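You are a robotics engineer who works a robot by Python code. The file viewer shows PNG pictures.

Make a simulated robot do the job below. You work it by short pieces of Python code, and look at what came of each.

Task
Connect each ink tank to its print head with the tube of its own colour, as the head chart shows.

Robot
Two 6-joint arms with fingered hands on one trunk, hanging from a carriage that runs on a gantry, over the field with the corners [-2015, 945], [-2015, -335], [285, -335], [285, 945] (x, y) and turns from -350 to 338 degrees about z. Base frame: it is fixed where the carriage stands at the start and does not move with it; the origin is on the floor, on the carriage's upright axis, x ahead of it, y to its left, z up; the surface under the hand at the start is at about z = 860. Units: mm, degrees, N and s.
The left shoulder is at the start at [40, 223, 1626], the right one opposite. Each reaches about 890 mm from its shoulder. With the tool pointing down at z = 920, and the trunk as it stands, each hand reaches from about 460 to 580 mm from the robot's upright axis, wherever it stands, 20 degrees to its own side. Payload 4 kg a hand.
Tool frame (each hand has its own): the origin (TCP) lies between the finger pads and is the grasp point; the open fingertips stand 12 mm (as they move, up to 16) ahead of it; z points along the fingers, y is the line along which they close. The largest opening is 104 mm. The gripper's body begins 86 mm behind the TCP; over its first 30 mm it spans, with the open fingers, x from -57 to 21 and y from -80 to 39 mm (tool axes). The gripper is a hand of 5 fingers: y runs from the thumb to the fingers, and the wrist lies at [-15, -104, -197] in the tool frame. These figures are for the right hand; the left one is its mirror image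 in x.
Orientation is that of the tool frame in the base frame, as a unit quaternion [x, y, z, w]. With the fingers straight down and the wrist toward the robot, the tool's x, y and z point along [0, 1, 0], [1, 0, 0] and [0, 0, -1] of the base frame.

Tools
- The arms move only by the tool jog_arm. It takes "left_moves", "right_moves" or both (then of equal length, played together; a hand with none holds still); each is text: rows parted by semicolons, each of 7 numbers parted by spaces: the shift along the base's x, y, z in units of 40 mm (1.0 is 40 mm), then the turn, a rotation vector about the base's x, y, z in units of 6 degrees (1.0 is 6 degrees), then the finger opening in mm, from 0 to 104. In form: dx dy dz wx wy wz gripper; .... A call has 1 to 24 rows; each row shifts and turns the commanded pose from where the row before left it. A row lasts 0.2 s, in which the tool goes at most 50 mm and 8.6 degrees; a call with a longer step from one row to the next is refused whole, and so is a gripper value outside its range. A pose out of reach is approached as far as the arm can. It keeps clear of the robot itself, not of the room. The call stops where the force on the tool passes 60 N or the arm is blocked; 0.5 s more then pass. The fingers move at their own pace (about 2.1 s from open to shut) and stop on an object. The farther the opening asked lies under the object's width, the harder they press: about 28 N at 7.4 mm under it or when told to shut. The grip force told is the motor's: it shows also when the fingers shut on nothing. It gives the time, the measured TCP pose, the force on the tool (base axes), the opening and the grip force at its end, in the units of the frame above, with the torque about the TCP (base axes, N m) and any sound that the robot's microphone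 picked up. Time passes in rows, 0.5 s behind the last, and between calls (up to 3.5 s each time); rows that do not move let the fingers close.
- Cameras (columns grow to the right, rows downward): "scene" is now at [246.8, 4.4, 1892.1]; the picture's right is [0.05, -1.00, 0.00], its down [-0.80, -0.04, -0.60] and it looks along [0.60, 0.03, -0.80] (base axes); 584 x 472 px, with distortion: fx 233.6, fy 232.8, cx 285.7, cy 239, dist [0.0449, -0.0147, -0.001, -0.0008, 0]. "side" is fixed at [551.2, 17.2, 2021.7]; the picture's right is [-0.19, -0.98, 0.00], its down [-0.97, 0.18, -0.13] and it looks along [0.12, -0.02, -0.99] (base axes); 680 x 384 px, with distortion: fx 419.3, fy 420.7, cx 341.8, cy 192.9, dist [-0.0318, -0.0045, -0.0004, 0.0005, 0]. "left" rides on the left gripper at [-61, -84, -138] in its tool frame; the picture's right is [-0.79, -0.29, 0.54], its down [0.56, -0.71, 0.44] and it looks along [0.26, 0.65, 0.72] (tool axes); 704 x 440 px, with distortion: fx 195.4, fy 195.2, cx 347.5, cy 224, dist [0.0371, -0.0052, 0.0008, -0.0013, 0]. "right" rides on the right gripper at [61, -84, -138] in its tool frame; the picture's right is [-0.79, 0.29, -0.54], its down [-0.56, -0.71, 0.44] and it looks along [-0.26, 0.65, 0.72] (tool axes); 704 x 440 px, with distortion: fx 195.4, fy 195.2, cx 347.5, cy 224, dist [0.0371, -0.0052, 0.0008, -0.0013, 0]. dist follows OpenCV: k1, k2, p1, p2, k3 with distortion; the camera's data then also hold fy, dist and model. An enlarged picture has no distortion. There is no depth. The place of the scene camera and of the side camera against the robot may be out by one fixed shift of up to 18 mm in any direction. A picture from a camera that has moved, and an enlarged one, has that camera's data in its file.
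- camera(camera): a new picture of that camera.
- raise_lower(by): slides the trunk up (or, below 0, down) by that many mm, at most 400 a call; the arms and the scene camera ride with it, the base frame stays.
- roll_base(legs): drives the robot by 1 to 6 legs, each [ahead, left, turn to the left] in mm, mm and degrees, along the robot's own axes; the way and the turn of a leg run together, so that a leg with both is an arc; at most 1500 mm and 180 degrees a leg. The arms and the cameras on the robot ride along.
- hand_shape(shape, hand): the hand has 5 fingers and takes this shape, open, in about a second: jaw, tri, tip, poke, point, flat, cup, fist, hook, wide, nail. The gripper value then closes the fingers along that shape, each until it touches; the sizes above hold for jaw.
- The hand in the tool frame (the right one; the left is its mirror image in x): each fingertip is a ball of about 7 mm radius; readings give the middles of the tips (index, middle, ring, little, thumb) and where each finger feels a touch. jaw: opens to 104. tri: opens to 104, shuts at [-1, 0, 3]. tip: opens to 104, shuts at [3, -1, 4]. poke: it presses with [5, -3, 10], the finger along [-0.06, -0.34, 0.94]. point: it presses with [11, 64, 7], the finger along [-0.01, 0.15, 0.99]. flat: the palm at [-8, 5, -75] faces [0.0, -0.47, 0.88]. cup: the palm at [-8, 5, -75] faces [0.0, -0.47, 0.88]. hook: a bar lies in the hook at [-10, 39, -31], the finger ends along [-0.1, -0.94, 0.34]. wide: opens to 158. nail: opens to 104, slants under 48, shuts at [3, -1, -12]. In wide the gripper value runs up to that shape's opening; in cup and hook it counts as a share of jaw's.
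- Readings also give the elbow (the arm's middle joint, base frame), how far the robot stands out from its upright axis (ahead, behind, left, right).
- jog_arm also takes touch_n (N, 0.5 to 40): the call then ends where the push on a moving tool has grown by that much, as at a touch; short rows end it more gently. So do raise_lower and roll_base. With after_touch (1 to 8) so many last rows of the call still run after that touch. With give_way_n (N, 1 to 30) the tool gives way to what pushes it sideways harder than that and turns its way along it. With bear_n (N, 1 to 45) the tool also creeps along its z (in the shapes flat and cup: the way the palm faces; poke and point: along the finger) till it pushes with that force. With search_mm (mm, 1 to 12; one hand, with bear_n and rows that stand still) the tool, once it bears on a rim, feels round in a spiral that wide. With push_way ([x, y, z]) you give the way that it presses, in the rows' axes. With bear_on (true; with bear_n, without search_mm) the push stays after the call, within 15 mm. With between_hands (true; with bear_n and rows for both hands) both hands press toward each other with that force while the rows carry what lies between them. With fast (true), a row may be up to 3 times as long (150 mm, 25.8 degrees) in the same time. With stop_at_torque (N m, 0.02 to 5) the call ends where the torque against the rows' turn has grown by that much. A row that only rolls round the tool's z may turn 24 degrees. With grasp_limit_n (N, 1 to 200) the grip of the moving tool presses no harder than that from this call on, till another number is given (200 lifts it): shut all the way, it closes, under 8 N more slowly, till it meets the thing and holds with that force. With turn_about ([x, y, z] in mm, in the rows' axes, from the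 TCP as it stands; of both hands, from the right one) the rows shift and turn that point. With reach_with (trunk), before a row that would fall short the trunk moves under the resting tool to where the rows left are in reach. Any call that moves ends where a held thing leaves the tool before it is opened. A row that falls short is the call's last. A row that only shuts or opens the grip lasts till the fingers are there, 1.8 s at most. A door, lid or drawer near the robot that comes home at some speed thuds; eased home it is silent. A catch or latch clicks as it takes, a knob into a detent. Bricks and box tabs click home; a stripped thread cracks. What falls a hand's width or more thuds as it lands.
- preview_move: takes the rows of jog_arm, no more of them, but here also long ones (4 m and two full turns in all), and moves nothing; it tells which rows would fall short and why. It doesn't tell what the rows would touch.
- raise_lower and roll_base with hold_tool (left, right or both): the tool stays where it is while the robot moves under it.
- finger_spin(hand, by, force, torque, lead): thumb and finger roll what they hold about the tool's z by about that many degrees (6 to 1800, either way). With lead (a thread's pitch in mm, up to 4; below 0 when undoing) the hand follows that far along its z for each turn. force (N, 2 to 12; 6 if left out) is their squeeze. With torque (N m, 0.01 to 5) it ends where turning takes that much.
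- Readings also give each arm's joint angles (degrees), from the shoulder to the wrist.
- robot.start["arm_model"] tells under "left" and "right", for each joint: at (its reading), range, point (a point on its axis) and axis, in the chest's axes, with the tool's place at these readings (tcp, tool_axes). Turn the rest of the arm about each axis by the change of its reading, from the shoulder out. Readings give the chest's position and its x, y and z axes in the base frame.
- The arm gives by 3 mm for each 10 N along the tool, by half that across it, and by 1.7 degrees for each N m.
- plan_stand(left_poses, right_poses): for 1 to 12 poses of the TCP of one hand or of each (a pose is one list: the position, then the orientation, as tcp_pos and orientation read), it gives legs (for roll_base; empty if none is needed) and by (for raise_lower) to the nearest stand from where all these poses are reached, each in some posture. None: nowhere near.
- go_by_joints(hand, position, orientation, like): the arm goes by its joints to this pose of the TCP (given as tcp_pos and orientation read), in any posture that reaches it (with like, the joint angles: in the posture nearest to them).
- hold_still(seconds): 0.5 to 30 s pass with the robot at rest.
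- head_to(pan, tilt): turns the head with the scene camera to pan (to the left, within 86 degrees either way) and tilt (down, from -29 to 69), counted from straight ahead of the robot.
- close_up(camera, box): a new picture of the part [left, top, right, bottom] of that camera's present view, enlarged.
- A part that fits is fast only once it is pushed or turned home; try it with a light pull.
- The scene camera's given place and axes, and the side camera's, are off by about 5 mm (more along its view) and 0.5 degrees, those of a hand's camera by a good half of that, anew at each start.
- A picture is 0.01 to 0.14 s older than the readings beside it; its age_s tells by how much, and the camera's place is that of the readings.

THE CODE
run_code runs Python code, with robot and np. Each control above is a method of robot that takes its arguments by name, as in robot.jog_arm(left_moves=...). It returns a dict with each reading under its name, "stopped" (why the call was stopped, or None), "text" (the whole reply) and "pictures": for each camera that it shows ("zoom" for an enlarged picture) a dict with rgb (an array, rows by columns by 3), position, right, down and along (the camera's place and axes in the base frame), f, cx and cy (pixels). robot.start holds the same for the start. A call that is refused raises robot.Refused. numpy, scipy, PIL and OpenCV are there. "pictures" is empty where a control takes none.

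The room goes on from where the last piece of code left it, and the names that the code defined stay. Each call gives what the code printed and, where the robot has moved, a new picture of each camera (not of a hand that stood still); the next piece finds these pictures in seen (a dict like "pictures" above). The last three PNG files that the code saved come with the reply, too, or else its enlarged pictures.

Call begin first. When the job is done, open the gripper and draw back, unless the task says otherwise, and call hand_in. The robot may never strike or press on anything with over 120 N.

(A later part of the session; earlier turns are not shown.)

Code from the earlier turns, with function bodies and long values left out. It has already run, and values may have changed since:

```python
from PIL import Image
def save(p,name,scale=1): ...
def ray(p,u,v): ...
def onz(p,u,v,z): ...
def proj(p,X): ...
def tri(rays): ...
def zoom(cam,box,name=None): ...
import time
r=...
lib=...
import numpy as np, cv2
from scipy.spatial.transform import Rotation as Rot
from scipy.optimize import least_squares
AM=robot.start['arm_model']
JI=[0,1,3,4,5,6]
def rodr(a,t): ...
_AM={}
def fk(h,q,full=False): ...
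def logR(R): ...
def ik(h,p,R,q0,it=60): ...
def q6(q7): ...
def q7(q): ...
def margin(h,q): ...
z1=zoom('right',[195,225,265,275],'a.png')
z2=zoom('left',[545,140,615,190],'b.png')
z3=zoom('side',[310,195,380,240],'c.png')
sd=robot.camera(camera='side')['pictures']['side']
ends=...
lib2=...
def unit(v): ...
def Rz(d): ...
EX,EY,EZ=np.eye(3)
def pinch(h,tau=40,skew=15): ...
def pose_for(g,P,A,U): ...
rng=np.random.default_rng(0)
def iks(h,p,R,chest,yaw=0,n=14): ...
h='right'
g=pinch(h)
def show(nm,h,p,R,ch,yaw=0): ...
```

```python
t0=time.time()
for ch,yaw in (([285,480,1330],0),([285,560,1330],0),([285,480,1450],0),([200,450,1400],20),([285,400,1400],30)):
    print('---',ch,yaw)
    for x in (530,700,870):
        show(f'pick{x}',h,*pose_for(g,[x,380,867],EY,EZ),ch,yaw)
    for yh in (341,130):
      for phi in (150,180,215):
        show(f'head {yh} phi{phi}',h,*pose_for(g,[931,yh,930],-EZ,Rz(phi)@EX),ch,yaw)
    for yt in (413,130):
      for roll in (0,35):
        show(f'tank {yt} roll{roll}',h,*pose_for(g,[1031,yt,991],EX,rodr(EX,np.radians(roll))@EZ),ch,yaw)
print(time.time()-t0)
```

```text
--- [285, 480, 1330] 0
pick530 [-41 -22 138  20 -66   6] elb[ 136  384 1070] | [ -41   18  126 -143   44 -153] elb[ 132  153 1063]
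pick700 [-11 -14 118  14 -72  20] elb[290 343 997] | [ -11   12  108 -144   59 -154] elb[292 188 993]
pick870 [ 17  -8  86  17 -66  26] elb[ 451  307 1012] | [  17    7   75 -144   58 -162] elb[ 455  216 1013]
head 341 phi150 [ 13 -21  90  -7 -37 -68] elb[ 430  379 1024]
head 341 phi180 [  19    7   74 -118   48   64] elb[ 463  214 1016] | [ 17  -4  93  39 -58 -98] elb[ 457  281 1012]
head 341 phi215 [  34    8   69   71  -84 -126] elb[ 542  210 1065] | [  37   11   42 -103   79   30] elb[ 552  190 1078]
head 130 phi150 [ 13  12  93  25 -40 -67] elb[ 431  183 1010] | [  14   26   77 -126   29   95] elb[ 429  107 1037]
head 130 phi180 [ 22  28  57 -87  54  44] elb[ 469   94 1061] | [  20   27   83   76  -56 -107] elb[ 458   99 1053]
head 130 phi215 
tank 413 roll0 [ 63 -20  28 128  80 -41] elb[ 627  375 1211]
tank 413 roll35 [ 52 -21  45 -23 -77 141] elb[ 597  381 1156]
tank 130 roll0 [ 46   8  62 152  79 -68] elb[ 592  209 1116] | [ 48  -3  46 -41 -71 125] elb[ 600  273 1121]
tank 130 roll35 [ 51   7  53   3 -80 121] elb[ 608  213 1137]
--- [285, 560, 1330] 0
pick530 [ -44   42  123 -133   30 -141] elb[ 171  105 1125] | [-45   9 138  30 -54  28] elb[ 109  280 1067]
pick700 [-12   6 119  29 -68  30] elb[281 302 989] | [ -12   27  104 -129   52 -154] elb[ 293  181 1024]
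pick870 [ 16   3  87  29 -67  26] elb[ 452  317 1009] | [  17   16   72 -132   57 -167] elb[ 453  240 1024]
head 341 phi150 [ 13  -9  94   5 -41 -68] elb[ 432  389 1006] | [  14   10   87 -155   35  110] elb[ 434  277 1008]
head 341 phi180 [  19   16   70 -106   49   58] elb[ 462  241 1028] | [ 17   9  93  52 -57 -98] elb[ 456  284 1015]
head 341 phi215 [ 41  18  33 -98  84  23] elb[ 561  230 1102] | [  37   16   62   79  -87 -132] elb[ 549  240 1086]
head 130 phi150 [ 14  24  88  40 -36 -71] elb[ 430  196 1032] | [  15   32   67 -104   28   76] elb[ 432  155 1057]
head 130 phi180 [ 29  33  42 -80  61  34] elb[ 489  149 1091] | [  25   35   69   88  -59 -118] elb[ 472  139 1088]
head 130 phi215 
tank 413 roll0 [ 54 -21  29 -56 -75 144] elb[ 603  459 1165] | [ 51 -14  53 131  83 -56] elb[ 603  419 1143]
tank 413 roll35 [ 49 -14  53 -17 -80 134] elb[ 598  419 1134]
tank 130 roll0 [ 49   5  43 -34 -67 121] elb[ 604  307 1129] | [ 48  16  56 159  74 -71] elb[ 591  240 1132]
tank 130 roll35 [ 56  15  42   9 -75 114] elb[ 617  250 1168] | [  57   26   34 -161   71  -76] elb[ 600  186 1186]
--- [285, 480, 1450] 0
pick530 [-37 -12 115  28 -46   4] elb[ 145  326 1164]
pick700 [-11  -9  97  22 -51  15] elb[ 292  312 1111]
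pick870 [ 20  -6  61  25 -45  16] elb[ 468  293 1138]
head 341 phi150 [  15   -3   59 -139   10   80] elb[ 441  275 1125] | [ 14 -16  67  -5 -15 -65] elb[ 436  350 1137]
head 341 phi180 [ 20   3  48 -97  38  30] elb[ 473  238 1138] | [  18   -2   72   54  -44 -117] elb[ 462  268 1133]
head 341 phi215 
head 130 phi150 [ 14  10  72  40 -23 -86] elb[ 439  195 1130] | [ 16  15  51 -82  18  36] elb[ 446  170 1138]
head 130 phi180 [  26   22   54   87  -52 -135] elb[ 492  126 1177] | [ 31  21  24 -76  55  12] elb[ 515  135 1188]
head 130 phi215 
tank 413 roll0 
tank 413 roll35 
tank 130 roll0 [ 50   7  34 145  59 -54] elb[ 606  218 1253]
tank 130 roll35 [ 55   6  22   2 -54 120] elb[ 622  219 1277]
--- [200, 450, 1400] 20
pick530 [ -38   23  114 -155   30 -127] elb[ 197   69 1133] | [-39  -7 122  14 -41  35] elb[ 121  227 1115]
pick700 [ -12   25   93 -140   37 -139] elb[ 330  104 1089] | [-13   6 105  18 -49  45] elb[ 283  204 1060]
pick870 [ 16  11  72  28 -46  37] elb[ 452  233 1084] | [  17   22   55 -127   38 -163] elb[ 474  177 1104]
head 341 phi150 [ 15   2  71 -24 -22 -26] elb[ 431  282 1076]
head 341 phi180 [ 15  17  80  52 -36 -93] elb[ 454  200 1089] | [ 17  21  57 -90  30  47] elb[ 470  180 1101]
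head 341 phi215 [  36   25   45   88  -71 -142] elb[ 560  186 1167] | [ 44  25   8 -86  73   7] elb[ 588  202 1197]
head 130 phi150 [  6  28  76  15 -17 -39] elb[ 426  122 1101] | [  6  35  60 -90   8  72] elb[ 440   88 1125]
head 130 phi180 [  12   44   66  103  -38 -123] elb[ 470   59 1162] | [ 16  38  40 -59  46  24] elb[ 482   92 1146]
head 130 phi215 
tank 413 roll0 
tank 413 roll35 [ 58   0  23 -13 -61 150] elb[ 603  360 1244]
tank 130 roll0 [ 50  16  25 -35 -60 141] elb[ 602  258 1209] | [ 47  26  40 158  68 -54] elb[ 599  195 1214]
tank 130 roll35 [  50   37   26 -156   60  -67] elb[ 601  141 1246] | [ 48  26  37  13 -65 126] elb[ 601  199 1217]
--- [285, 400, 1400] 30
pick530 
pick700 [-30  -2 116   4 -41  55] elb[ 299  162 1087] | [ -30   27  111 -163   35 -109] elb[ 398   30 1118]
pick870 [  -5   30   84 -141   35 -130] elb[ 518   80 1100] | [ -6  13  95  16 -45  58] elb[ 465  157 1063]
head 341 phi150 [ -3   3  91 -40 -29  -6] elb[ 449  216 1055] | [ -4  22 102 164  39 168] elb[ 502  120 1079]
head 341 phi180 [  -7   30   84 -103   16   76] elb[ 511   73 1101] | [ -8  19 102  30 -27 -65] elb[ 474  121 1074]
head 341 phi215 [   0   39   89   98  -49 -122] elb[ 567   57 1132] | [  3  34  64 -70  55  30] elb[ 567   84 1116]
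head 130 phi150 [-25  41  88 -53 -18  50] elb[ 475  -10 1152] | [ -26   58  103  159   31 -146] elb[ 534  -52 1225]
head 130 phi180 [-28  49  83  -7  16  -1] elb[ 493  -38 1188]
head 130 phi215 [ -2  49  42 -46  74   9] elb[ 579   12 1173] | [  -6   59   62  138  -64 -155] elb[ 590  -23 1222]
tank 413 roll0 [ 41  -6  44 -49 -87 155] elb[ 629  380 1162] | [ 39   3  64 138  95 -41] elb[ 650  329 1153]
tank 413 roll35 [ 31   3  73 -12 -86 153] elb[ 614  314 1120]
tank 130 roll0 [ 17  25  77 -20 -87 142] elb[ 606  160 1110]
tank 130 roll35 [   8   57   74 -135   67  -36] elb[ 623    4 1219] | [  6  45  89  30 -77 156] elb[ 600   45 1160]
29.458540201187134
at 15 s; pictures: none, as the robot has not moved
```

```python
lib3=r'''
st={}
def upd(r):
    global last
    last=r
    for k,v in r.items():
        if k not in('pictures',): st[k]=v
    return r
def tcp(h): return np.array(st[h+'_tcp_pos'],float),Rot.from_quat(st[h+'_orientation']).as_matrix()
def jq(h): return q6(st[h+'_joint angles'])
def chest(): return np.array(st['chest position'],float),np.array(st['chest axes'],float).T
def extra(r):
    keys=('clock','left_','right_','trunk travel','robot x','stands out','chest ','head pan')
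    return [l for l in r['text'].split('\n') if l.strip() and not l.startswith(keys)]
def rep(h,r=None):
    r=r or last
    print(h,'t',st['clock'],'tcp',st[h+'_tcp_pos'],'F',st[h+'_force'],'w',st[h+'_grip_width'],'gf',st[h+'_grip_force'],'q',np.round(jq(h)).astype(int),'stopped',r['stopped'],extra(r))
GR={'left':104,'right':104}
def rows_to(p0,R0,p1,R1,step=30,rstep=6,c=None):
    c=np.zeros(3) if c is None else np.array(c)
    w=Rot.from_matrix(R1@R0.T).as_rotvec()
    a0=p0+R0@c; a1=p1+R1@c
    n=int(max(1,np.ceil(max(np.linalg.norm(a1-a0),np.linalg.norm(p1-p0))/step),np.ceil(np.degrees(np.linalg.norm(w))/rstep)))
    out=[];pp=p0
    for i in range(1,n+1):
        Ri=Rot.from_rotvec(w*i/n).as_matrix()@R0; pi=a0+(a1-a0)*i/n-Ri@c
        out.append((pi-pp,np.degrees(w)/n)); pp=pi
    return out
def fmt(rows,g): return ';'.join(' '.join(f'{x:.5f}' for x in np.r_[d/40,w/6])+f' {g:.1f}' for d,w in rows)
def play(h,rows,g=None,**kw):
    if g is not None: GR[h]=g
    for i in range(0,len(rows),24):
        r=upd(robot.jog_arm(**{h+'_moves':fmt(rows[i:i+24],GR[h])},**kw))
        if r['stopped'] or 'out of reach' in r['text']:
            rep(h,r); return r
    return r
def track(h,poses,q=None,ch=None,verbose=False):
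    cp,cR=chest() if ch is None else ch
    q=jq(h) if q is None else q; worst=0; mm=999; qs=[]
    for p,R in poses:
        q,e=ik(h,cR.T@(p-cp),cR.T@R,q); worst=max(worst,e); mm=min(mm,margin(h,q)); qs.append(q)
        if verbose: print(np.round(q),round(e,1))
    return worst,mm,np.array(qs)
def rows_poses(p,R,rows):
    out=[]
    for d,w in rows:
        p=p+d; R=Rot.from_rotvec(np.radians(w)).as_matrix()@R; out.append((p,R))
    return out
def path_rows(h,wps,step=30,rstep=6,start=None):
    p,R=tcp(h) if start is None else start; rows=[]
    for p1,R1 in wps:
        R1=R if R1 is None else R1; p1=np.array(p1,float)
        rows+=rows_to(p,R,p1,R1,step,rstep); p,R=p1,R1
    return rows
def go(h,wps,step=30,rstep=6,g=None,check=True,**kw):
    rows=path_rows(h,wps,step,rstep)
    if check:
        e,mm,qs=track(h,rows_poses(*tcp(h),rows))
        if e>3: print(np.round(qs)); raise RuntimeError(f'path not reachable e={e:.1f}')
    return play(h,rows,g,**kw)
def shift(h,d,step=30,**kw):
    p,R=tcp(h); return go(h,[(p+np.array(d,float),R)],step=step,**kw)
def grip(h,g,n=2,**kw):
    return play(h,[(np.zeros(3),np.zeros(3))]*n,g,**kw)
def byjoints(h,q):
    cp,cR=chest(); p,R=fk(h,np.array(q,float))
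    return upd(robot.go_by_joints(hand=h,position=[float(x) for x in cR@p+cp],orientation=[float(x) for x in Rot.from_matrix(cR@R).as_quat()],like=q7(q)))
'''
exec(lib3)
upd(robot.hold_still(seconds=0.5)); GR['right']=30
r=go('right',[([520,-150,1020],None),([480,-220,1200],None)]); rep('right')
for q in ([-10,10,125,10,-40,10],[-20,10,135,0,-35,0],[0,10,130,0,-45,0]):
    p,R=fk('right',q); print(q,p,R[:,2],[x.round() for x in fk('right',q,True)[2]])
```

```text
[[  65.   -7.    2.  124.    9. -121.]
 [  71.   -8.    2.  115.   11. -110.]
 [  74.   -9.    2.  114.   17. -107.]
 [  75.   -7.    2.  134.   22. -128.]
 [  74.   -2.    2.  164.   27. -164.]
 [  78.   -2.    2.  164.   36. -165.]
 [  81.   -1.    2.  164.   44. -166.]
 [  84.   -0.    2.  164.   50. -168.]
 [  88.    1.    2.  164.   56. -170.]
 [  91.    2.    2.  164.   62. -172.]
 [  94.    4.    2.  164.   67. -172.]]
Traceback (most recent call last):
  File "code11", line 71, in <module>
    r=go('right',[([520,-150,1020],None),([480,-220,1200],None)]); rep('right')
RuntimeError: path not reachable e=435.8
at 16 s; pictures: scene, side
```

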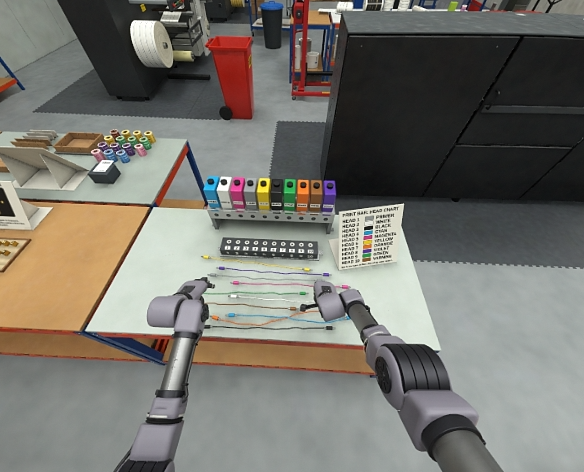

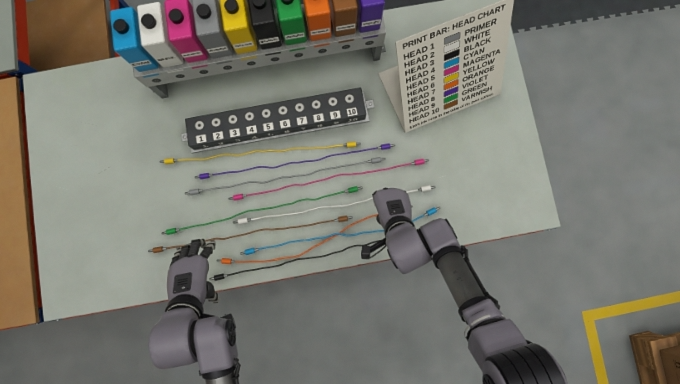

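```python
def cam_pos(h,p,R): return p+R@np.array([61 if h=='right' else -61,-84,-138.])
for q in ([-10,10,125,10,-40,10],[-20,10,135,0,-35,0],[0,10,130,0,-45,0]):
    p,R=fk('right',q); print(q,p,R[:,2],[x.round() for x in fk('right',q,True)[2]])
qa=jq('right'); qb=np.array([0,10,130,0,-45,0.])
for t in np.linspace(0,1,11):
    p,R,pts,_=fk('right',qa+(qb-qa)*t,True); cp,_=chest()
    print(round(t,1),(p+cp).round(),(cam_pos('right',p,R)+cp).round(),(pts[4]+cp).round())
```

```text
[-10, 10, 125, 10, -40, 10] [ 510.34 -277.83 -327.56] [ 0.6   0.16 -0.79] [array([  40., -152.,    0.]), array([  40., -223.,    0.]), array([  11., -283., -339.]), array([ 113., -277., -325.]), array([ 310., -319., -237.]), array([ 362., -313., -252.])]
[-20, 10, 135, 0, -35, 0] [ 457.95 -294.74 -293.78] [ 0.68 -0.08 -0.72] [array([  40., -152.,    0.]), array([  40., -223.,    0.]), array([ -47., -283., -329.]), array([  55., -274., -315.]), array([ 248., -310., -218.]), array([ 302., -309., -228.])]
[0, 10, 130, 0, -45, 0] [ 542.79 -308.56 -211.43] [ 0.74 -0.12 -0.66] [array([  40., -152.,    0.]), array([  40., -223.,    0.]), array([  70., -283., -339.]), array([ 165., -276., -299.]), array([ 326., -314., -155.]), array([ 381., -315., -160.])]
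0.0 [618. -93. 988.] [ 534.  -32. 1126.] [ 513. -108. 1185.]
0.1 [ 672. -122. 1014.] [ 558.  -58. 1126.] [ 521. -133. 1178.]
0.2 [ 710. -147. 1053.] [ 572.  -86. 1137.] [ 526. -163. 1178.]
0.3 [ 731. -165. 1098.] [ 576. -115. 1156.] [ 528. -195. 1187.]
0.4 [ 734. -179. 1144.] [ 569. -144. 1180.] [ 525. -228. 1206.]
0.5 [ 724. -193. 1186.] [ 554. -172. 1210.] [ 516. -259. 1234.]
0.6 [ 703. -208. 1226.] [ 531. -197. 1245.] [ 498. -285. 1273.]
0.7 [ 674. -228. 1264.] [ 503. -218. 1285.] [ 471. -305. 1319.]
0.8 [ 638. -252. 1307.] [ 469. -233. 1331.] [ 434. -317. 1370.]
0.9 [ 596. -281. 1357.] [ 429. -241. 1381.] [ 385. -320. 1422.]
1.0 [ 543. -310. 1416.] [ 384. -244. 1434.] [ 327. -315. 1472.]
at 16 s; pictures: none, as the robot has not moved
```

```python
PARK={'right':np.array([10,12,140,0,-30,0.]),'left':np.array([10,12,140,0,-30,0.])}
for h in PARK: print(fk(h,PARK[h])[0])
r=byjoints('right',PARK['right']); rep('right')
r=byjoints('left',PARK['left']); rep('left')
r=upd(robot.hand_shape(shape='tip',hand='left'))
r=grip('left',30); rep('left'); print(st['left_fingertips'],st['right_fingertips'],st['chest position'])
```

```text
[ 516.65 -287.11    9.95]
[516.72 287.14   9.99]
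right t 23.9 tcp [516.8, -287.0, 1637.1] F [0.6, 0.6, 0.1] w 13.5 gf 0.0 q [-36 124 130 -53 -88 136] stopped None []
left t 30.1 tcp [517.3, 287.2, 1637.4] F [0.2, 0.4, -0.2] w 103.7 gf 0.3 q [-36 124 130 -53 -88 136] stopped None []
left t 33.0 tcp [517.3, 287.3, 1637.5] F [-0.1, 0.0, 0.0] w 30.7 gf 0.1 q [-36 124 130 -53 -88 136] stopped None ["left joints allow a turn about the tool's z of: [50.0, -30.0]"]
[[-6.8, 20.3, 3.9], [9.8, -4.1, -46.8], [26.1, -6.7, -55.3], [42.0, -10.7, -62.3], [0.6, -22.9, 2.7]] [[7.2, 13.7, 4.6], [-10.0, -3.7, -46.9], [-25.6, -6.7, -55.5], [-42.5, -9.4, -62.8], [0.3, -15.4, 2.9]] [1.1, 1.6, 1626.5]
at 33 s; pictures: scene, right, left, side
```

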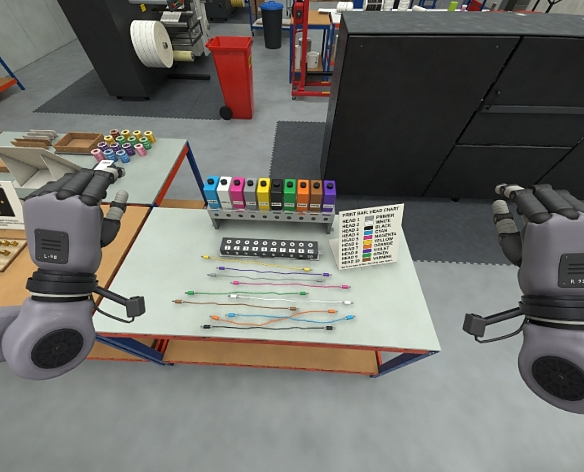

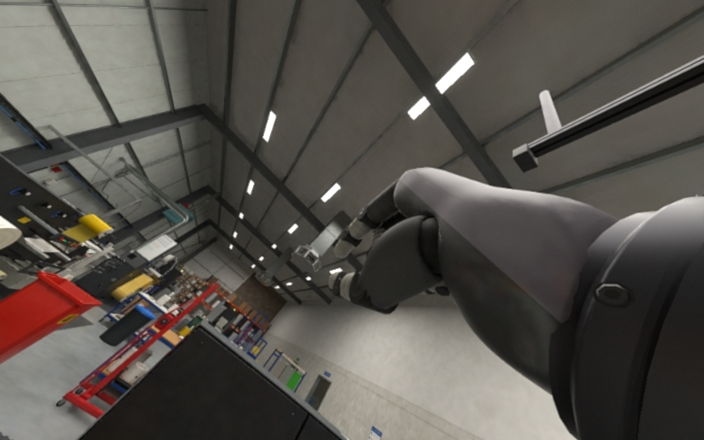

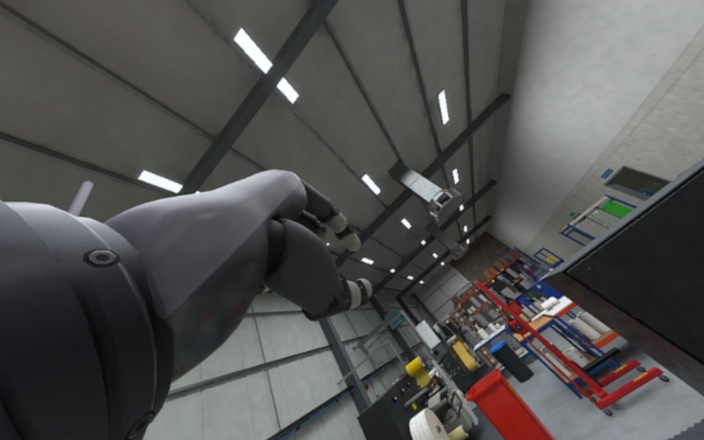

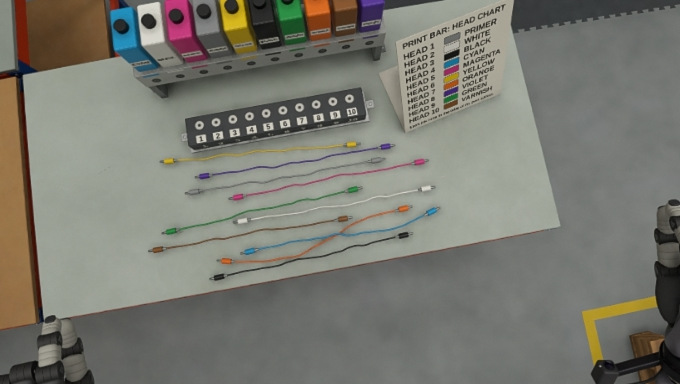

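```python
print(st['left_elbow'],st['right_elbow'],st['stands out'])
side0=seen['side']
zA=zoom('side',[140,140,300,290],'a.png')
zB=zoom('side',[310,125,470,260],'b.png')
PARK={'right':np.array([5,15,115,10,-45,0.]),'left':np.array([5,15,115,10,-45,0.])}
for h in PARK: print(fk(h,PARK[h])[0])
r=byjoints('right',PARK['right']); rep('right')
r=byjoints('left',PARK['left']); rep('left')
```

```text
[175.3, 511.0, 1761.1] [176.6, -510.8, 1759.6] [534.0, 94.0, 592.0, 592.0]
[ 587.86 -329.67 -291.76]
[ 587.93  329.7  -291.8 ]
right t 38.9 tcp [587.8, -327.8, 1335.4] F [0.2, -0.3, -0.6] w 13.5 gf 0.0 q [   6   40  107 -154   35 -170] stopped None []
left t 44.9 tcp [589.0, 333.2, 1336.1] F [-0.8, 0.4, -0.5] w 31.5 gf 0.1 q [   6   41  107 -153   35 -170] stopped None []
at 45 s; pictures: scene, right, left, side, a.png, b.png
```

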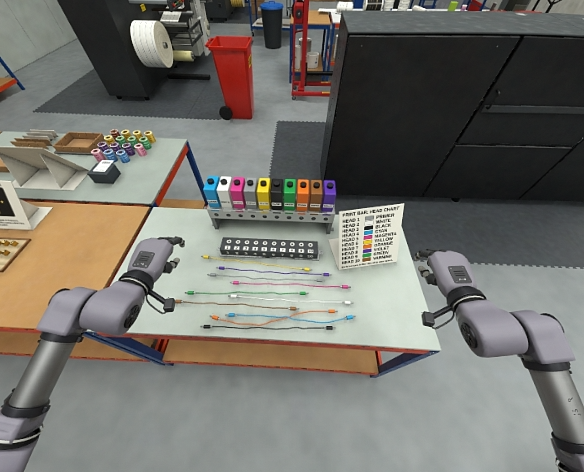

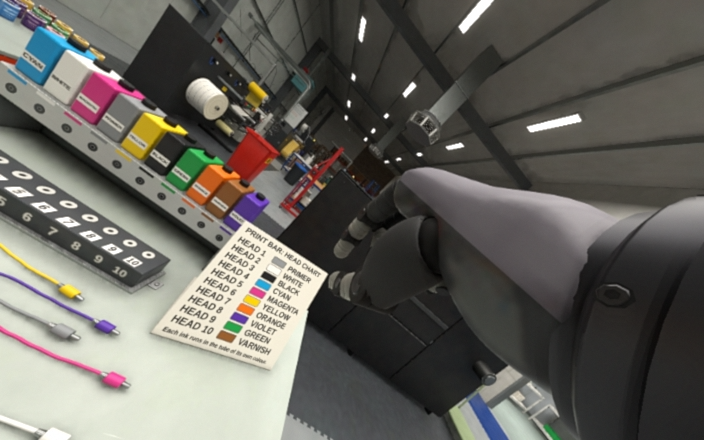

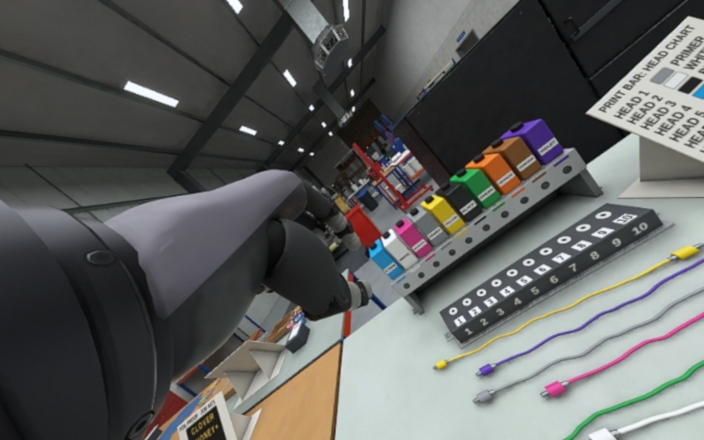

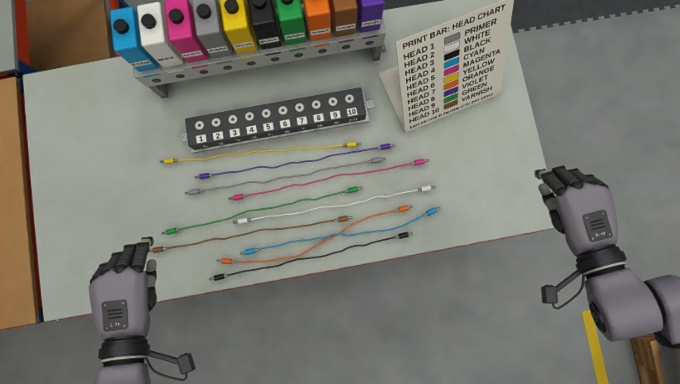

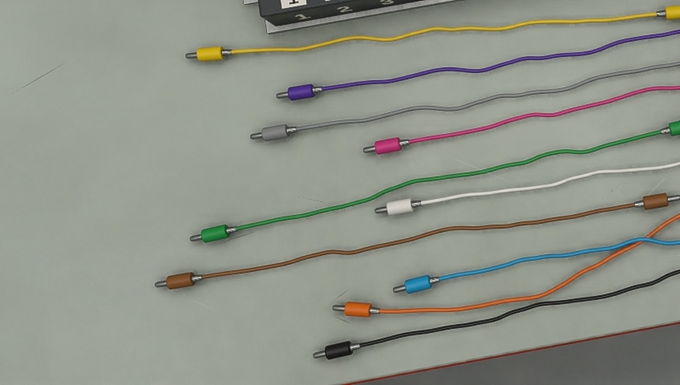

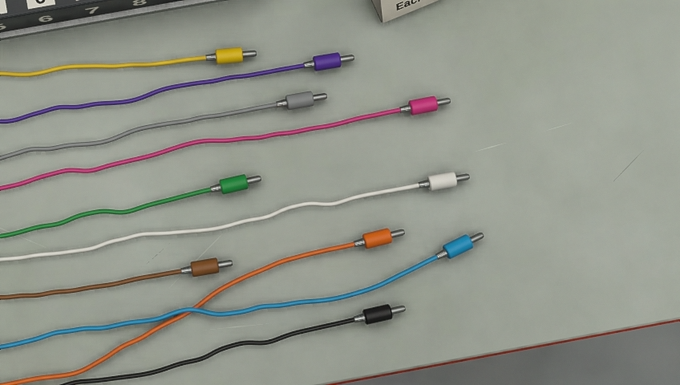

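```python
print(last['text'])
import inspect
try: print(inspect.signature(robot.go_by_joints), robot.go_by_joints.__doc__)
except Exception as e: print(e)
try:
    r=byjoints('right',[12,10,95,10,-55,0]); rep('right')
except robot.Refused as e: print('ref',e)
```

```text
clock: 44.9
left_tcp_pos: [589.0, 333.2, 1336.1]
left_orientation: [0.702, 0.635, 0.255, 0.196]
left_force: [-0.8, 0.4, -0.5]
left_torque: [-0.03, 0.0, -0.01]
left_grip_width: 31.5
left_grip_force: 0.1
left_shape: tip
left_fingertips: [[-7.1, 21.2, 4.2], [9.8, -4.1, -46.8], [26.1, -6.7, -55.3], [42.0, -10.7, -62.3], [0.6, -22.9, 2.7]]
left_joint angles: [5.8, 41.3, 0.0, 107.0, -152.6, 35.4, -170.4]
left_elbow: [95.2, 453.6, 1372.2]
right_tcp_pos: [589.2, -327.7, 1334.4]
right_orientation: [0.635, 0.701, 0.199, 0.257]
right_force: [1.2, 0.1, 0.6]
right_torque: [0.01, -0.01, -0.01]
right_grip_width: 13.5
right_grip_force: 0.1
right_shape: tip
right_fingertips: [[7.2, 13.7, 4.6], [-10.0, -3.7, -46.9], [-25.6, -6.7, -55.5], [-42.5, -9.4, -62.8], [0.3, -15.4, 2.9]]
right_joint angles: [5.7, 40.5, 0.0, 107.3, -153.5, 35.5, -170.2]
right_elbow: [94.6, -446.5, 1369.3]
trunk travel left (down, up): [-799.0, 1.0]
robot x, y, heading: [-2.7, -0.8, -0.2]
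stands out: [617.0, 94.0, 524.0, 520.0]
chest position: [-0.3, 0.1, 1625.7]
chest axes: [[1.0, 0.0, 0.0], [0.0, 1.0, 0.0], [0.0, 0.0, 1.0]]
head pan, tilt: [2.9, 53.1]
(**given) None
right t 49.2 tcp [596.4, -328.9, 1198.5] F [-0.6, -0.2, 0.1] w 13.5 gf 0.1 q [ 12  10  95  10 -55   0] stopped None []
at 49 s; pictures: scene, right, side
```

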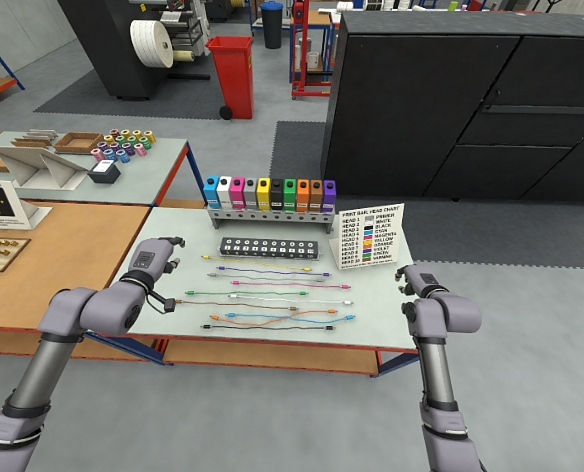

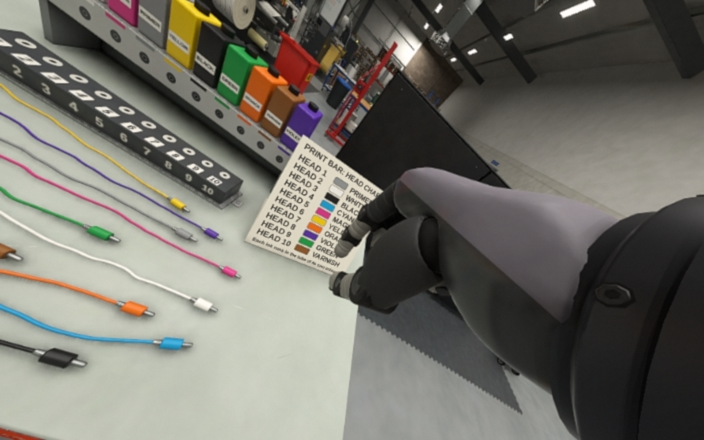

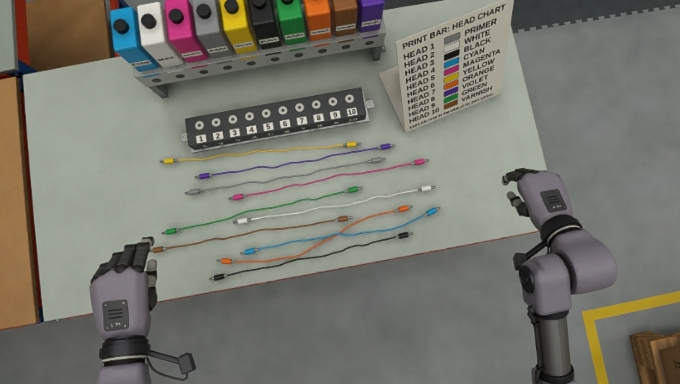

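```python
r=byjoints('left',[12,10,95,10,-55,0]); rep('left')
for q in ([20,12,120,10,-70,0],[25,15,125,10,-85,0],[30,15,125,10,-80,0]):
    p,R,pts,_=fk('right',q,True); print(q,p,R[:,2],pts[2].round(),pts[4].round())
def joint_wps(h,qb,n=8):
    qa=jq(h); cp,cR=chest(); out=[]
    for t in np.linspace(0,1,n+1)[1:]:
        p,R=fk(h,qa+(np.array(qb,float)-qa)*t); out.append((cR@p+cp,cR@R))
    return out
PARKQ=np.array([25,15,125,10,-85,0.])
for h in ('left','right'):
    r=go(h,joint_wps(h,PARKQ,4),step=40); rep(h)
```

```text
left t 53.7 tcp [596.6, 327.9, 1199.1] F [-0.5, 0.6, -0.4] w 31.5 gf 0.1 q [ 12  10  95  10 -55   0] stopped None []
[20, 12, 120, 10, -70, 0] [ 603.12 -312.43 -197.8 ] [ 0.54 -0.04 -0.84] [ 184. -295. -306.] [ 410. -330.  -86.]
[25, 15, 125, 10, -85, 0] [ 576.08 -331.12 -160.35] [ 0.46 -0.11 -0.88] [ 208. -312. -288.] [ 393. -334.  -31.]
[30, 15, 125, 10, -80, 0] [ 596.92 -328.25  -95.94] [ 0.61 -0.1  -0.79] [ 232. -312. -273.] [ 395. -334.   -1.]
left t 55.8 tcp [576.9, 333.2, 1463.2] F [-0.7, -0.4, -0.4] w 31.5 gf 0.1 q [ 25  15 125  10 -85   0] stopped None ["left joints allow a turn about the tool's z of: [90.0, -110.0]"]
right t 57.9 tcp [576.9, -327.1, 1464.6] F [0.0, 0.2, -0.3] w 30.1 gf 0.1 q [ 25  14 125   9 -85  -1] stopped None ["right joints allow a turn about the tool's z of: [110.0, -90.0]"]
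at 58 s; pictures: scene, right, left, side
```

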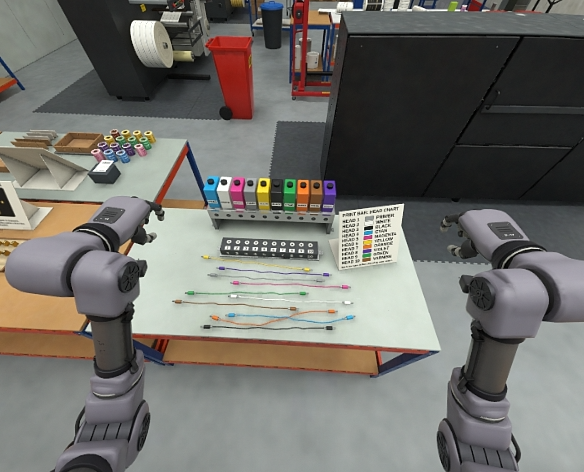

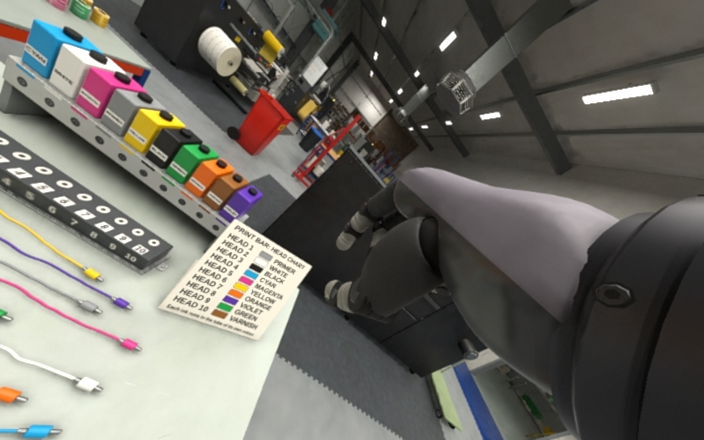

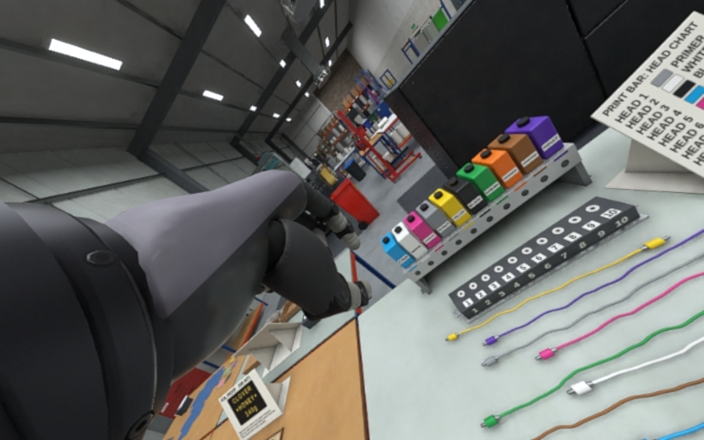

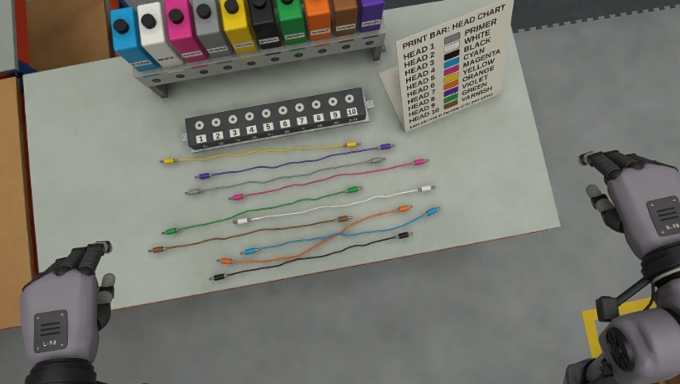

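```python
r=upd(robot.raise_lower(by=-280)); print(r['stopped'],extra(r))
def roll_to(x,y,**kw):
    cp,cR=chest(); d=cR.T@(np.array([x,y,0.])-cp*[1,1,0]); yaw=np.degrees(np.arctan2(cR[1,0],cR[0,0]))
    r=upd(robot.roll_base(legs=[[float(d[0]),float(d[1]),float(-yaw) if abs(yaw)>1.5 else 0.0]],**kw))
    print('rolled',st['chest position'],st['robot x, y, heading'],r['stopped'],extra(r)); return r
roll_to(280,520)
r=upd(robot.head_to(pan=-35,tilt=50))
print(r['text'])
```

```text
None []
rolled [280.2, 526.6, 1348.4] [283.3, 527.3, -0.4] None []
clock: 66.8
left_tcp_pos: [858.3, 858.0, 1184.7]
left_orientation: [0.712, 0.658, 0.213, 0.119]
left_force: [0.1, 0.9, -0.7]
left_torque: [-0.02, 0.01, 0.0]
left_grip_width: 31.5
left_grip_force: 0.0
left_shape: tip
left_fingertips: [[-7.1, 21.2, 4.2], [9.8, -4.1, -46.8], [26.1, -6.7, -55.3], [42.0, -10.7, -62.3], [0.6, -22.9, 2.7]]
left_joint angles: [24.6, 15.2, 0.0, 124.7, 9.9, -84.4, 0.2]
left_elbow: [489.8, 841.6, 1058.8]
right_tcp_pos: [855.9, 197.0, 1185.6]
right_orientation: [0.66, 0.711, 0.116, 0.213]
right_force: [0.4, 0.5, 0.3]
right_torque: [0.04, 0.0, -0.01]
right_grip_width: 30.1
right_grip_force: 0.0
right_shape: tip
right_fingertips: [[7.4, 20.7, 4.4], [-10.0, -3.7, -46.9], [-25.6, -6.7, -55.5], [-42.5, -9.4, -62.8], [-0.3, -22.9, 2.6]]
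right_joint angles: [25.0, 13.8, 0.0, 124.7, 9.1, -85.1, -0.8]
right_elbow: [483.3, 222.1, 1054.8]
trunk travel left (down, up): [-521.0, 279.0]
robot x, y, heading: [283.5, 527.6, -0.4]
stands out: [609.0, 94.0, 382.0, 377.0]
chest position: [280.7, 527.1, 1348.5]
chest axes: [[1.0, -0.0058, 0.0], [0.0058, 1.0, 0.0], [0.0, 0.0, 1.0]]
head pan, tilt: [-34.9, 49.9]
at 67 s; pictures: scene, right, left, side
```

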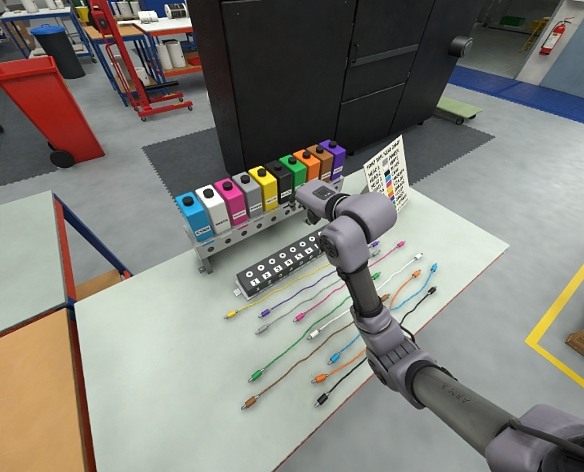

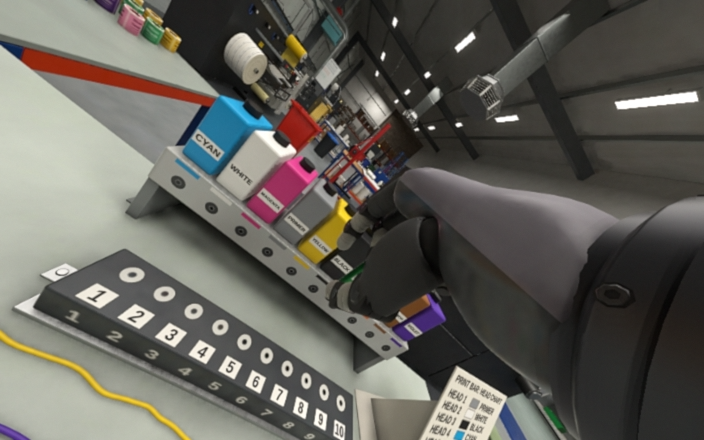

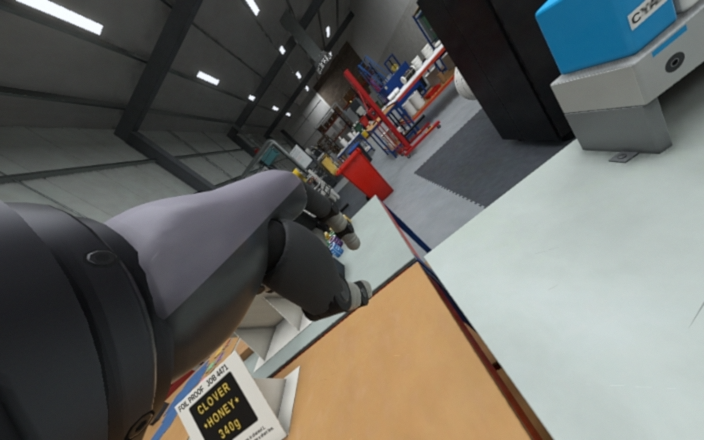

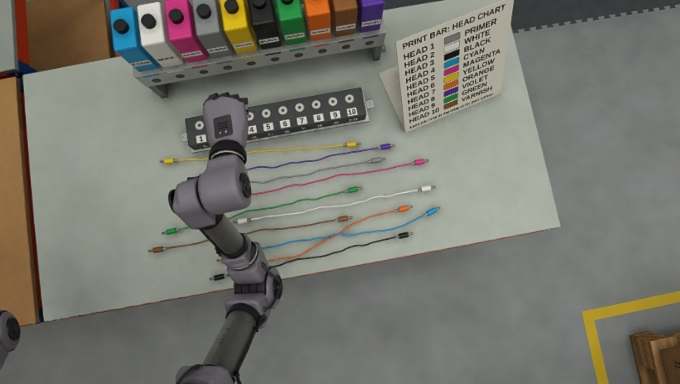

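```python
lib4=r'''
CAL={c:np.zeros(6) for c in ('left','right','side','scene')}
def corr(p,cam,cal=None):
    x=CAL[cam] if cal is None else cal
    Rc=np.stack([p['right'],p['down'],p['along']],1).astype(float)
    U,_,Vt=np.linalg.svd(Rc); Rc=U@Vt
    R2=Rc@Rot.from_rotvec(np.radians(x[3:6])).as_matrix()
    q=dict(p); q['position']=np.array(p['position'],float)+Rc@x[:3]; q['right'],q['down'],q['along']=R2.T
    q['raw']={k:v for k,v in p.items() if k!='rgb'}; q['cam']=cam
    return q
def cam(c): return corr(robot.camera(camera=c)['pictures'][c],c)
def look(c,X,half=40,full=None,name=None):
    p=full or cam(c); X=np.array(X,float)
    pts=X+half*np.array([[i,j,k] for i in(-1,0,1) for j in(-1,0,1) for k in(-1,0,1) if (i,j,k)!=(0,0,0)])/np.array([np.linalg.norm([i,j,k]) for i in(-1,0,1) for j in(-1,0,1) for k in(-1,0,1) if (i,j,k)!=(0,0,0)])[:,None]
    uv=proj(p,pts); H,W=p['rgb'].shape[:2]
    lo=np.clip(np.floor(uv.min(0)),0,[W-12,H-12]); hi=np.clip(np.ceil(uv.max(0)),lo+10,[W,H])
    z=corr(robot.close_up(camera=c,box=[int(lo[0]),int(lo[1]),int(hi[0]),int(hi[1])])['pictures']['zoom'],c)
    if name: save(z,name)
    return z
def rectify(p,O,e1,e2,half=20,res=0.2,half2=None):
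    half2=half2 or half
    s=np.arange(-half,half+1e-6,res); t=np.arange(-half2,half2+1e-6,res)
    P=O+s[None,:,None]*e1+t[:,None,None]*e2
    if p.get('dist') is None:
        X=P-p['position']; d=X@p['along']; uv=np.stack([p['f']*(X@p['right'])/d+p['cx'],p['f']*(X@p['down'])/d+p['cy']],-1).astype(np.float32)
    else:
        uv=proj(p,P.reshape(-1,3)).reshape(len(t),len(s),2).astype(np.float32)
    return cv2.remap(p['rgb'],uv[...,0],uv[...,1],cv2.INTER_LINEAR)
HEAD={i:np.array([931.3,341.2-46*(i-1),917.]) for i in range(1,11)}
TANK={i:np.array([1044.4,412.5-62.1*(i-1),991.3]) for i in range(1,11)}
def montage(ims,name,cols=None,h=None):
    if h: ims=[cv2.resize(i,(int(i.shape[1]*h/i.shape[0]),h),interpolation=cv2.INTER_AREA) for i in ims]
    cols=cols or len(ims); H=max(i.shape[0] for i in ims); W=max(i.shape[1] for i in ims); rows=-(-len(ims)//cols)
    M=np.zeros((rows*H,cols*W,3),np.uint8)
    for k,i in enumerate(ims): M[k//cols*H:k//cols*H+i.shape[0],k%cols*W:k%cols*W+i.shape[1]]=i
    Image.fromarray(M).save(name)
'''
exec(lib4)
f=cam('right'); ims=[]
for i in (1,2,4,7):
    z=look('right',HEAD[i],30,f); ims.append(rectify(z,HEAD[i],-EY,-EX))
for i in (1,2,3,4):
    z=look('right',TANK[i],30,f); ims.append(rectify(z,TANK[i],-EY,-EZ))
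montage(ims,'a.png',4)
look('right',TANK[1],70,f,'b.png');
```

```text
at 67 s; pictures: a.png, b.png
```

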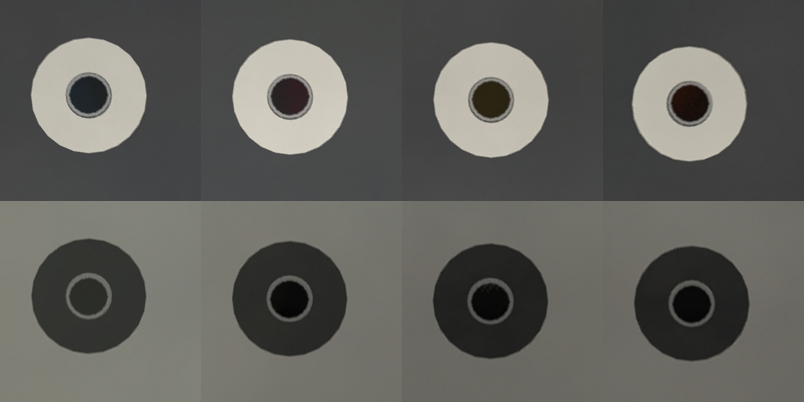

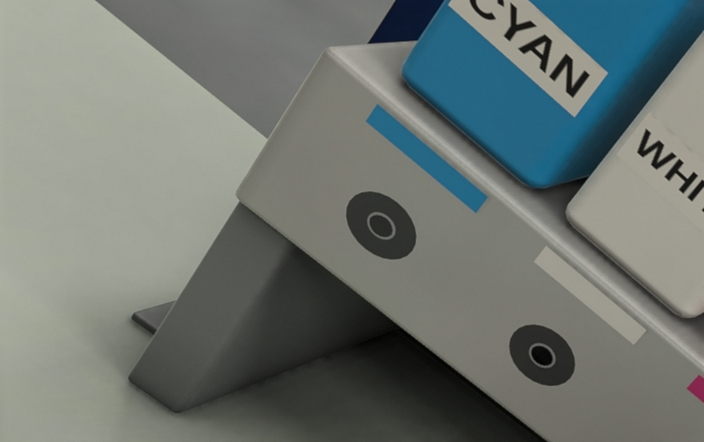

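```python
lib5=r'''
from scipy.ndimage import map_coordinates, gaussian_filter
def ring(z,O,kind,half=26):
    e1,e2=(-EY,-EX) if kind=='H' else (-EY,-EZ)
    res=0.2; im=rectify(z,O,e1,e2,half,res); g=gaussian_filter(im.astype(float).mean(2),1.2)
    valid=cv2.erode((im.sum(2)>0).astype(np.uint8),np.ones((9,9),np.uint8))
    sg=1 if kind=='H' else -1
    gy,gx=np.gradient(g); mag=np.hypot(gx,gy); k=valid/(mag+1.0)
    ux,uy=(gx*k).astype(np.float32),(gy*k).astype(np.float32)
    n=64; yy,xx=np.mgrid[-n:n+1,-n:n+1]; rr=np.hypot(xx,yy)+1e-9; w=np.exp(-0.5*((rr-57.5)/1.5)**2)
    sc=-sg*(cv2.matchTemplate(ux,(w*xx/rr).astype(np.float32),cv2.TM_CCORR)+cv2.matchTemplate(uy,(w*yy/rr).astype(np.float32),cv2.TM_CCORR))/w.sum()
    iy,ix=np.unravel_index(sc.argmax(),sc.shape); c=np.array([ix+n,iy+n],float)
    th=np.linspace(0,2*np.pi,90,endpoint=False); rs=np.arange(50,65,0.25)
    prof=map_coordinates(g,[c[1]+np.outer(np.sin(th),rs),c[0]+np.outer(np.cos(th),rs)],order=1)
    d=-sg*np.gradient(prof,axis=1); j=d.argmax(1); s=d.max(1); ok=(s>0.4*np.percentile(s,75))&(j>2)&(j<len(rs)-3)
    if ok.sum()<25: return None
    P=c+np.stack([np.cos(th),np.sin(th)],1)[ok]*rs[j[ok]][:,None]
    f=least_squares(lambda x:np.r_[np.linalg.norm(P-x[:2],axis=1)-x[2],0.7*(x[2]-57.5)],[*c,57.5],loss='cauchy',f_scale=0.7)
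    inl=(np.abs(f.fun[:-1])<1.5).sum()/90
    X=O+(f.x[0]*res-half)*e1+(f.x[1]*res-half)*e2
    return dict(X=X,uv=proj(z,X),q=inl,rad=f.x[2]*res,im=im)
def sock(k): return HEAD[int(k[1:])] if k[0]=='H' else TANK[int(k[1:])]
OBS=[]
def sight(c,keys,half=26,store=True,f=None,verbose=True):
    f=f or cam(c); out={}; vid=(c,st['clock'],len(OBS))
    for k in keys:
        X=sock(k); d=unit(X-f['position'])
        if d@f['along']<0.42: continue
        uv=proj(f,X); H,W=f['rgb'].shape[:2]
        if not(12<uv[0]<W-12 and 12<uv[1]<H-12): continue
        if abs(d@(EZ if k[0]=='H' else EX))<0.2: continue
        z=look(c,X,half+4,f); o=ring(z,X,k[0],half)
        if o and o['q']>0.6 and abs(o['rad']-11.5)<0.6:
            out[k]=o
            if store: OBS.append(dict(cam=c,raw=z['raw'],k=k,uv=o['uv'],vid=vid,q=o['q']))
    if verbose: print(c,{k:(np.round(o['X']-sock(k),1).tolist(),round(o['q'],2)) for k,o in out.items()})
    return out
ALLK=[f'H{i}' for i in range(1,11)]+[f'T{i}' for i in range(1,11)]
'''
exec(lib5)
t0=time.time()
sight('right',ALLK); sight('left',['T1','T2','H1','H2','T3']); sight('scene',ALLK,half=34); sight('side',ALLK,half=34)
print(time.time()-t0)
G={h:pinch(h) for h in ('left','right')}
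p,R=pose_for(G['right'],[880,250,1060],EX,rodr(EX,np.radians(15))@EZ)
rows=path_rows('right',[(p,R)]); e,mm,qs=track('right',rows_poses(*tcp('right'),rows)); print(e,mm,qs.round())
```

```text
right {'H1': ([1.0, 2.3, 0.0], np.float64(1.0)), 'H2': ([0.7, 2.3, 0.0], np.float64(1.0)), 'H3': ([0.4, 2.2, 0.0], np.float64(1.0)), 'H4': ([0.1, 2.3, 0.0], np.float64(1.0)), 'H5': ([-0.2, 2.3, 0.0], np.float64(1.0)), 'H6': ([-0.4, 2.6, 0.0], np.float64(1.0)), 'H7': ([-0.7, 2.8, 0.0], np.float64(1.0)), 'H8': ([-1.0, 3.1, 0.0], np.float64(1.0)), 'H9': ([-1.3, 3.6, 0.0], np.float64(1.0)), 'H10': ([-1.6, 4.0, 0.0], np.float64(1.0)), 'T1': ([0.0, 2.3, 1.1], np.float64(1.0)), 'T2': ([0.0, 2.4, 0.5], np.float64(1.0)), 'T3': ([0.0, 2.4, 0.1], np.float64(1.0)), 'T4': ([0.0, 2.3, -0.4], np.float64(1.0)), 'T5': ([0.0, 2.3, -0.9], np.float64(1.0)), 'T6': ([0.0, 2.2, -1.5], np.float64(1.0)), 'T8': ([0.0, 1.5, -2.4], np.float64(1.0)), 'T9': ([0.0, 1.2, -2.9], np.float64(1.0)), 'T10': ([0.0, 0.8, -3.4], np.float64(1.0))}
left {'T1': ([0.0, 0.4, -3.5], np.float64(1.0))}
scene {'H1': ([8.3, -12.3, 0.0], np.float64(1.0)), 'H2': ([8.2, -13.1, 0.0], np.float64(1.0)), 'H3': ([8.0, -13.8, 0.0], np.float64(1.0)), 'H4': ([7.9, -14.7, 0.0], np.float64(1.0)), 'H5': ([7.8, -15.5, 0.0], np.float64(1.0)), 'H6': ([7.7, -16.4, 0.0], np.float64(1.0)), 'H7': ([7.6, -17.2, 0.0], np.float64(0.98)), 'T1': ([0.0, -9.4, 12.3], np.float64(1.0)), 'T2': ([0.0, -9.4, 12.1], np.float64(1.0)), 'T3': ([0.0, -9.4, 12.0], np.float64(1.0)), 'T4': ([0.0, -9.4, 11.8], np.float64(1.0)), 'T5': ([0.0, -9.5, 11.7], np.float64(1.0)), 'T6': ([0.0, -9.7, 11.5], np.float64(1.0))}
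side {'H1': ([12.9, -2.9, 0.0], np.float64(1.0)), 'H5': ([11.6, -3.9, 0.0], np.float64(1.0)), 'H6': ([11.3, -4.1, 0.0], np.float64(1.0)), 'H7': ([11.0, -4.3, 0.0], np.float64(1.0)), 'H8': ([10.6, -4.5, 0.0], np.float64(1.0)), 'H9': ([10.4, -4.8, 0.0], np.float64(1.0)), 'H10': ([10.0, -4.9, 0.0], np.float64(1.0)), 'T6': ([0.0, -5.4, 22.3], np.float64(0.89)), 'T7': ([0.0, -4.3, 21.4], np.float64(1.0)), 'T8': ([0.0, -3.3, 20.4], np.float64(1.0)), 'T9': ([0.0, -2.3, 19.5], np.float64(1.0)), 'T10': ([0.0, -1.4, 18.7], np.float64(0.99))}
53.88391613960266
0.0009994330771086162 11.375000127747542 [[ 25.  11. 124.   4. -85.   3.]
 [ 25.   8. 123.   0. -84.   7.]
 [ 24.   6. 122.  -4. -84.  11.]
 [ 24.   3. 121.  -8. -83.  15.]
 [ 24.   1. 120. -12. -83.  20.]
 [ 24.  -1. 119. -16. -83.  25.]
 [ 24.  -3. 117. -20. -83.  30.]
 [ 24.  -4. 116. -23. -83.  35.]
 [ 24.  -6. 115. -26. -83.  41.]
 [ 24.  -7. 113. -28. -83.  47.]
 [ 24.  -8. 112. -31. -84.  52.]
 [ 24.  -9. 110. -33. -85.  58.]
 [ 25. -10. 109. -34. -86.  64.]
 [ 25. -10. 107. -35. -88.  70.]
 [ 25. -11. 106. -36. -89.  75.]
 [ 26. -11. 104. -37. -91.  81.]
 [ 26. -11. 103. -37. -92.  87.]
 [ 27. -11. 101. -37. -94.  93.]
 [ 27. -12. 100. -36. -96.  99.]
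 [ 28. -12.  99. -35. -98. 105.]
 [ 28. -12.  98. -34. -99. 111.]]
at 67 s; pictures: 125_zoom.png, 126_zoom.png, 127_zoom.png
```

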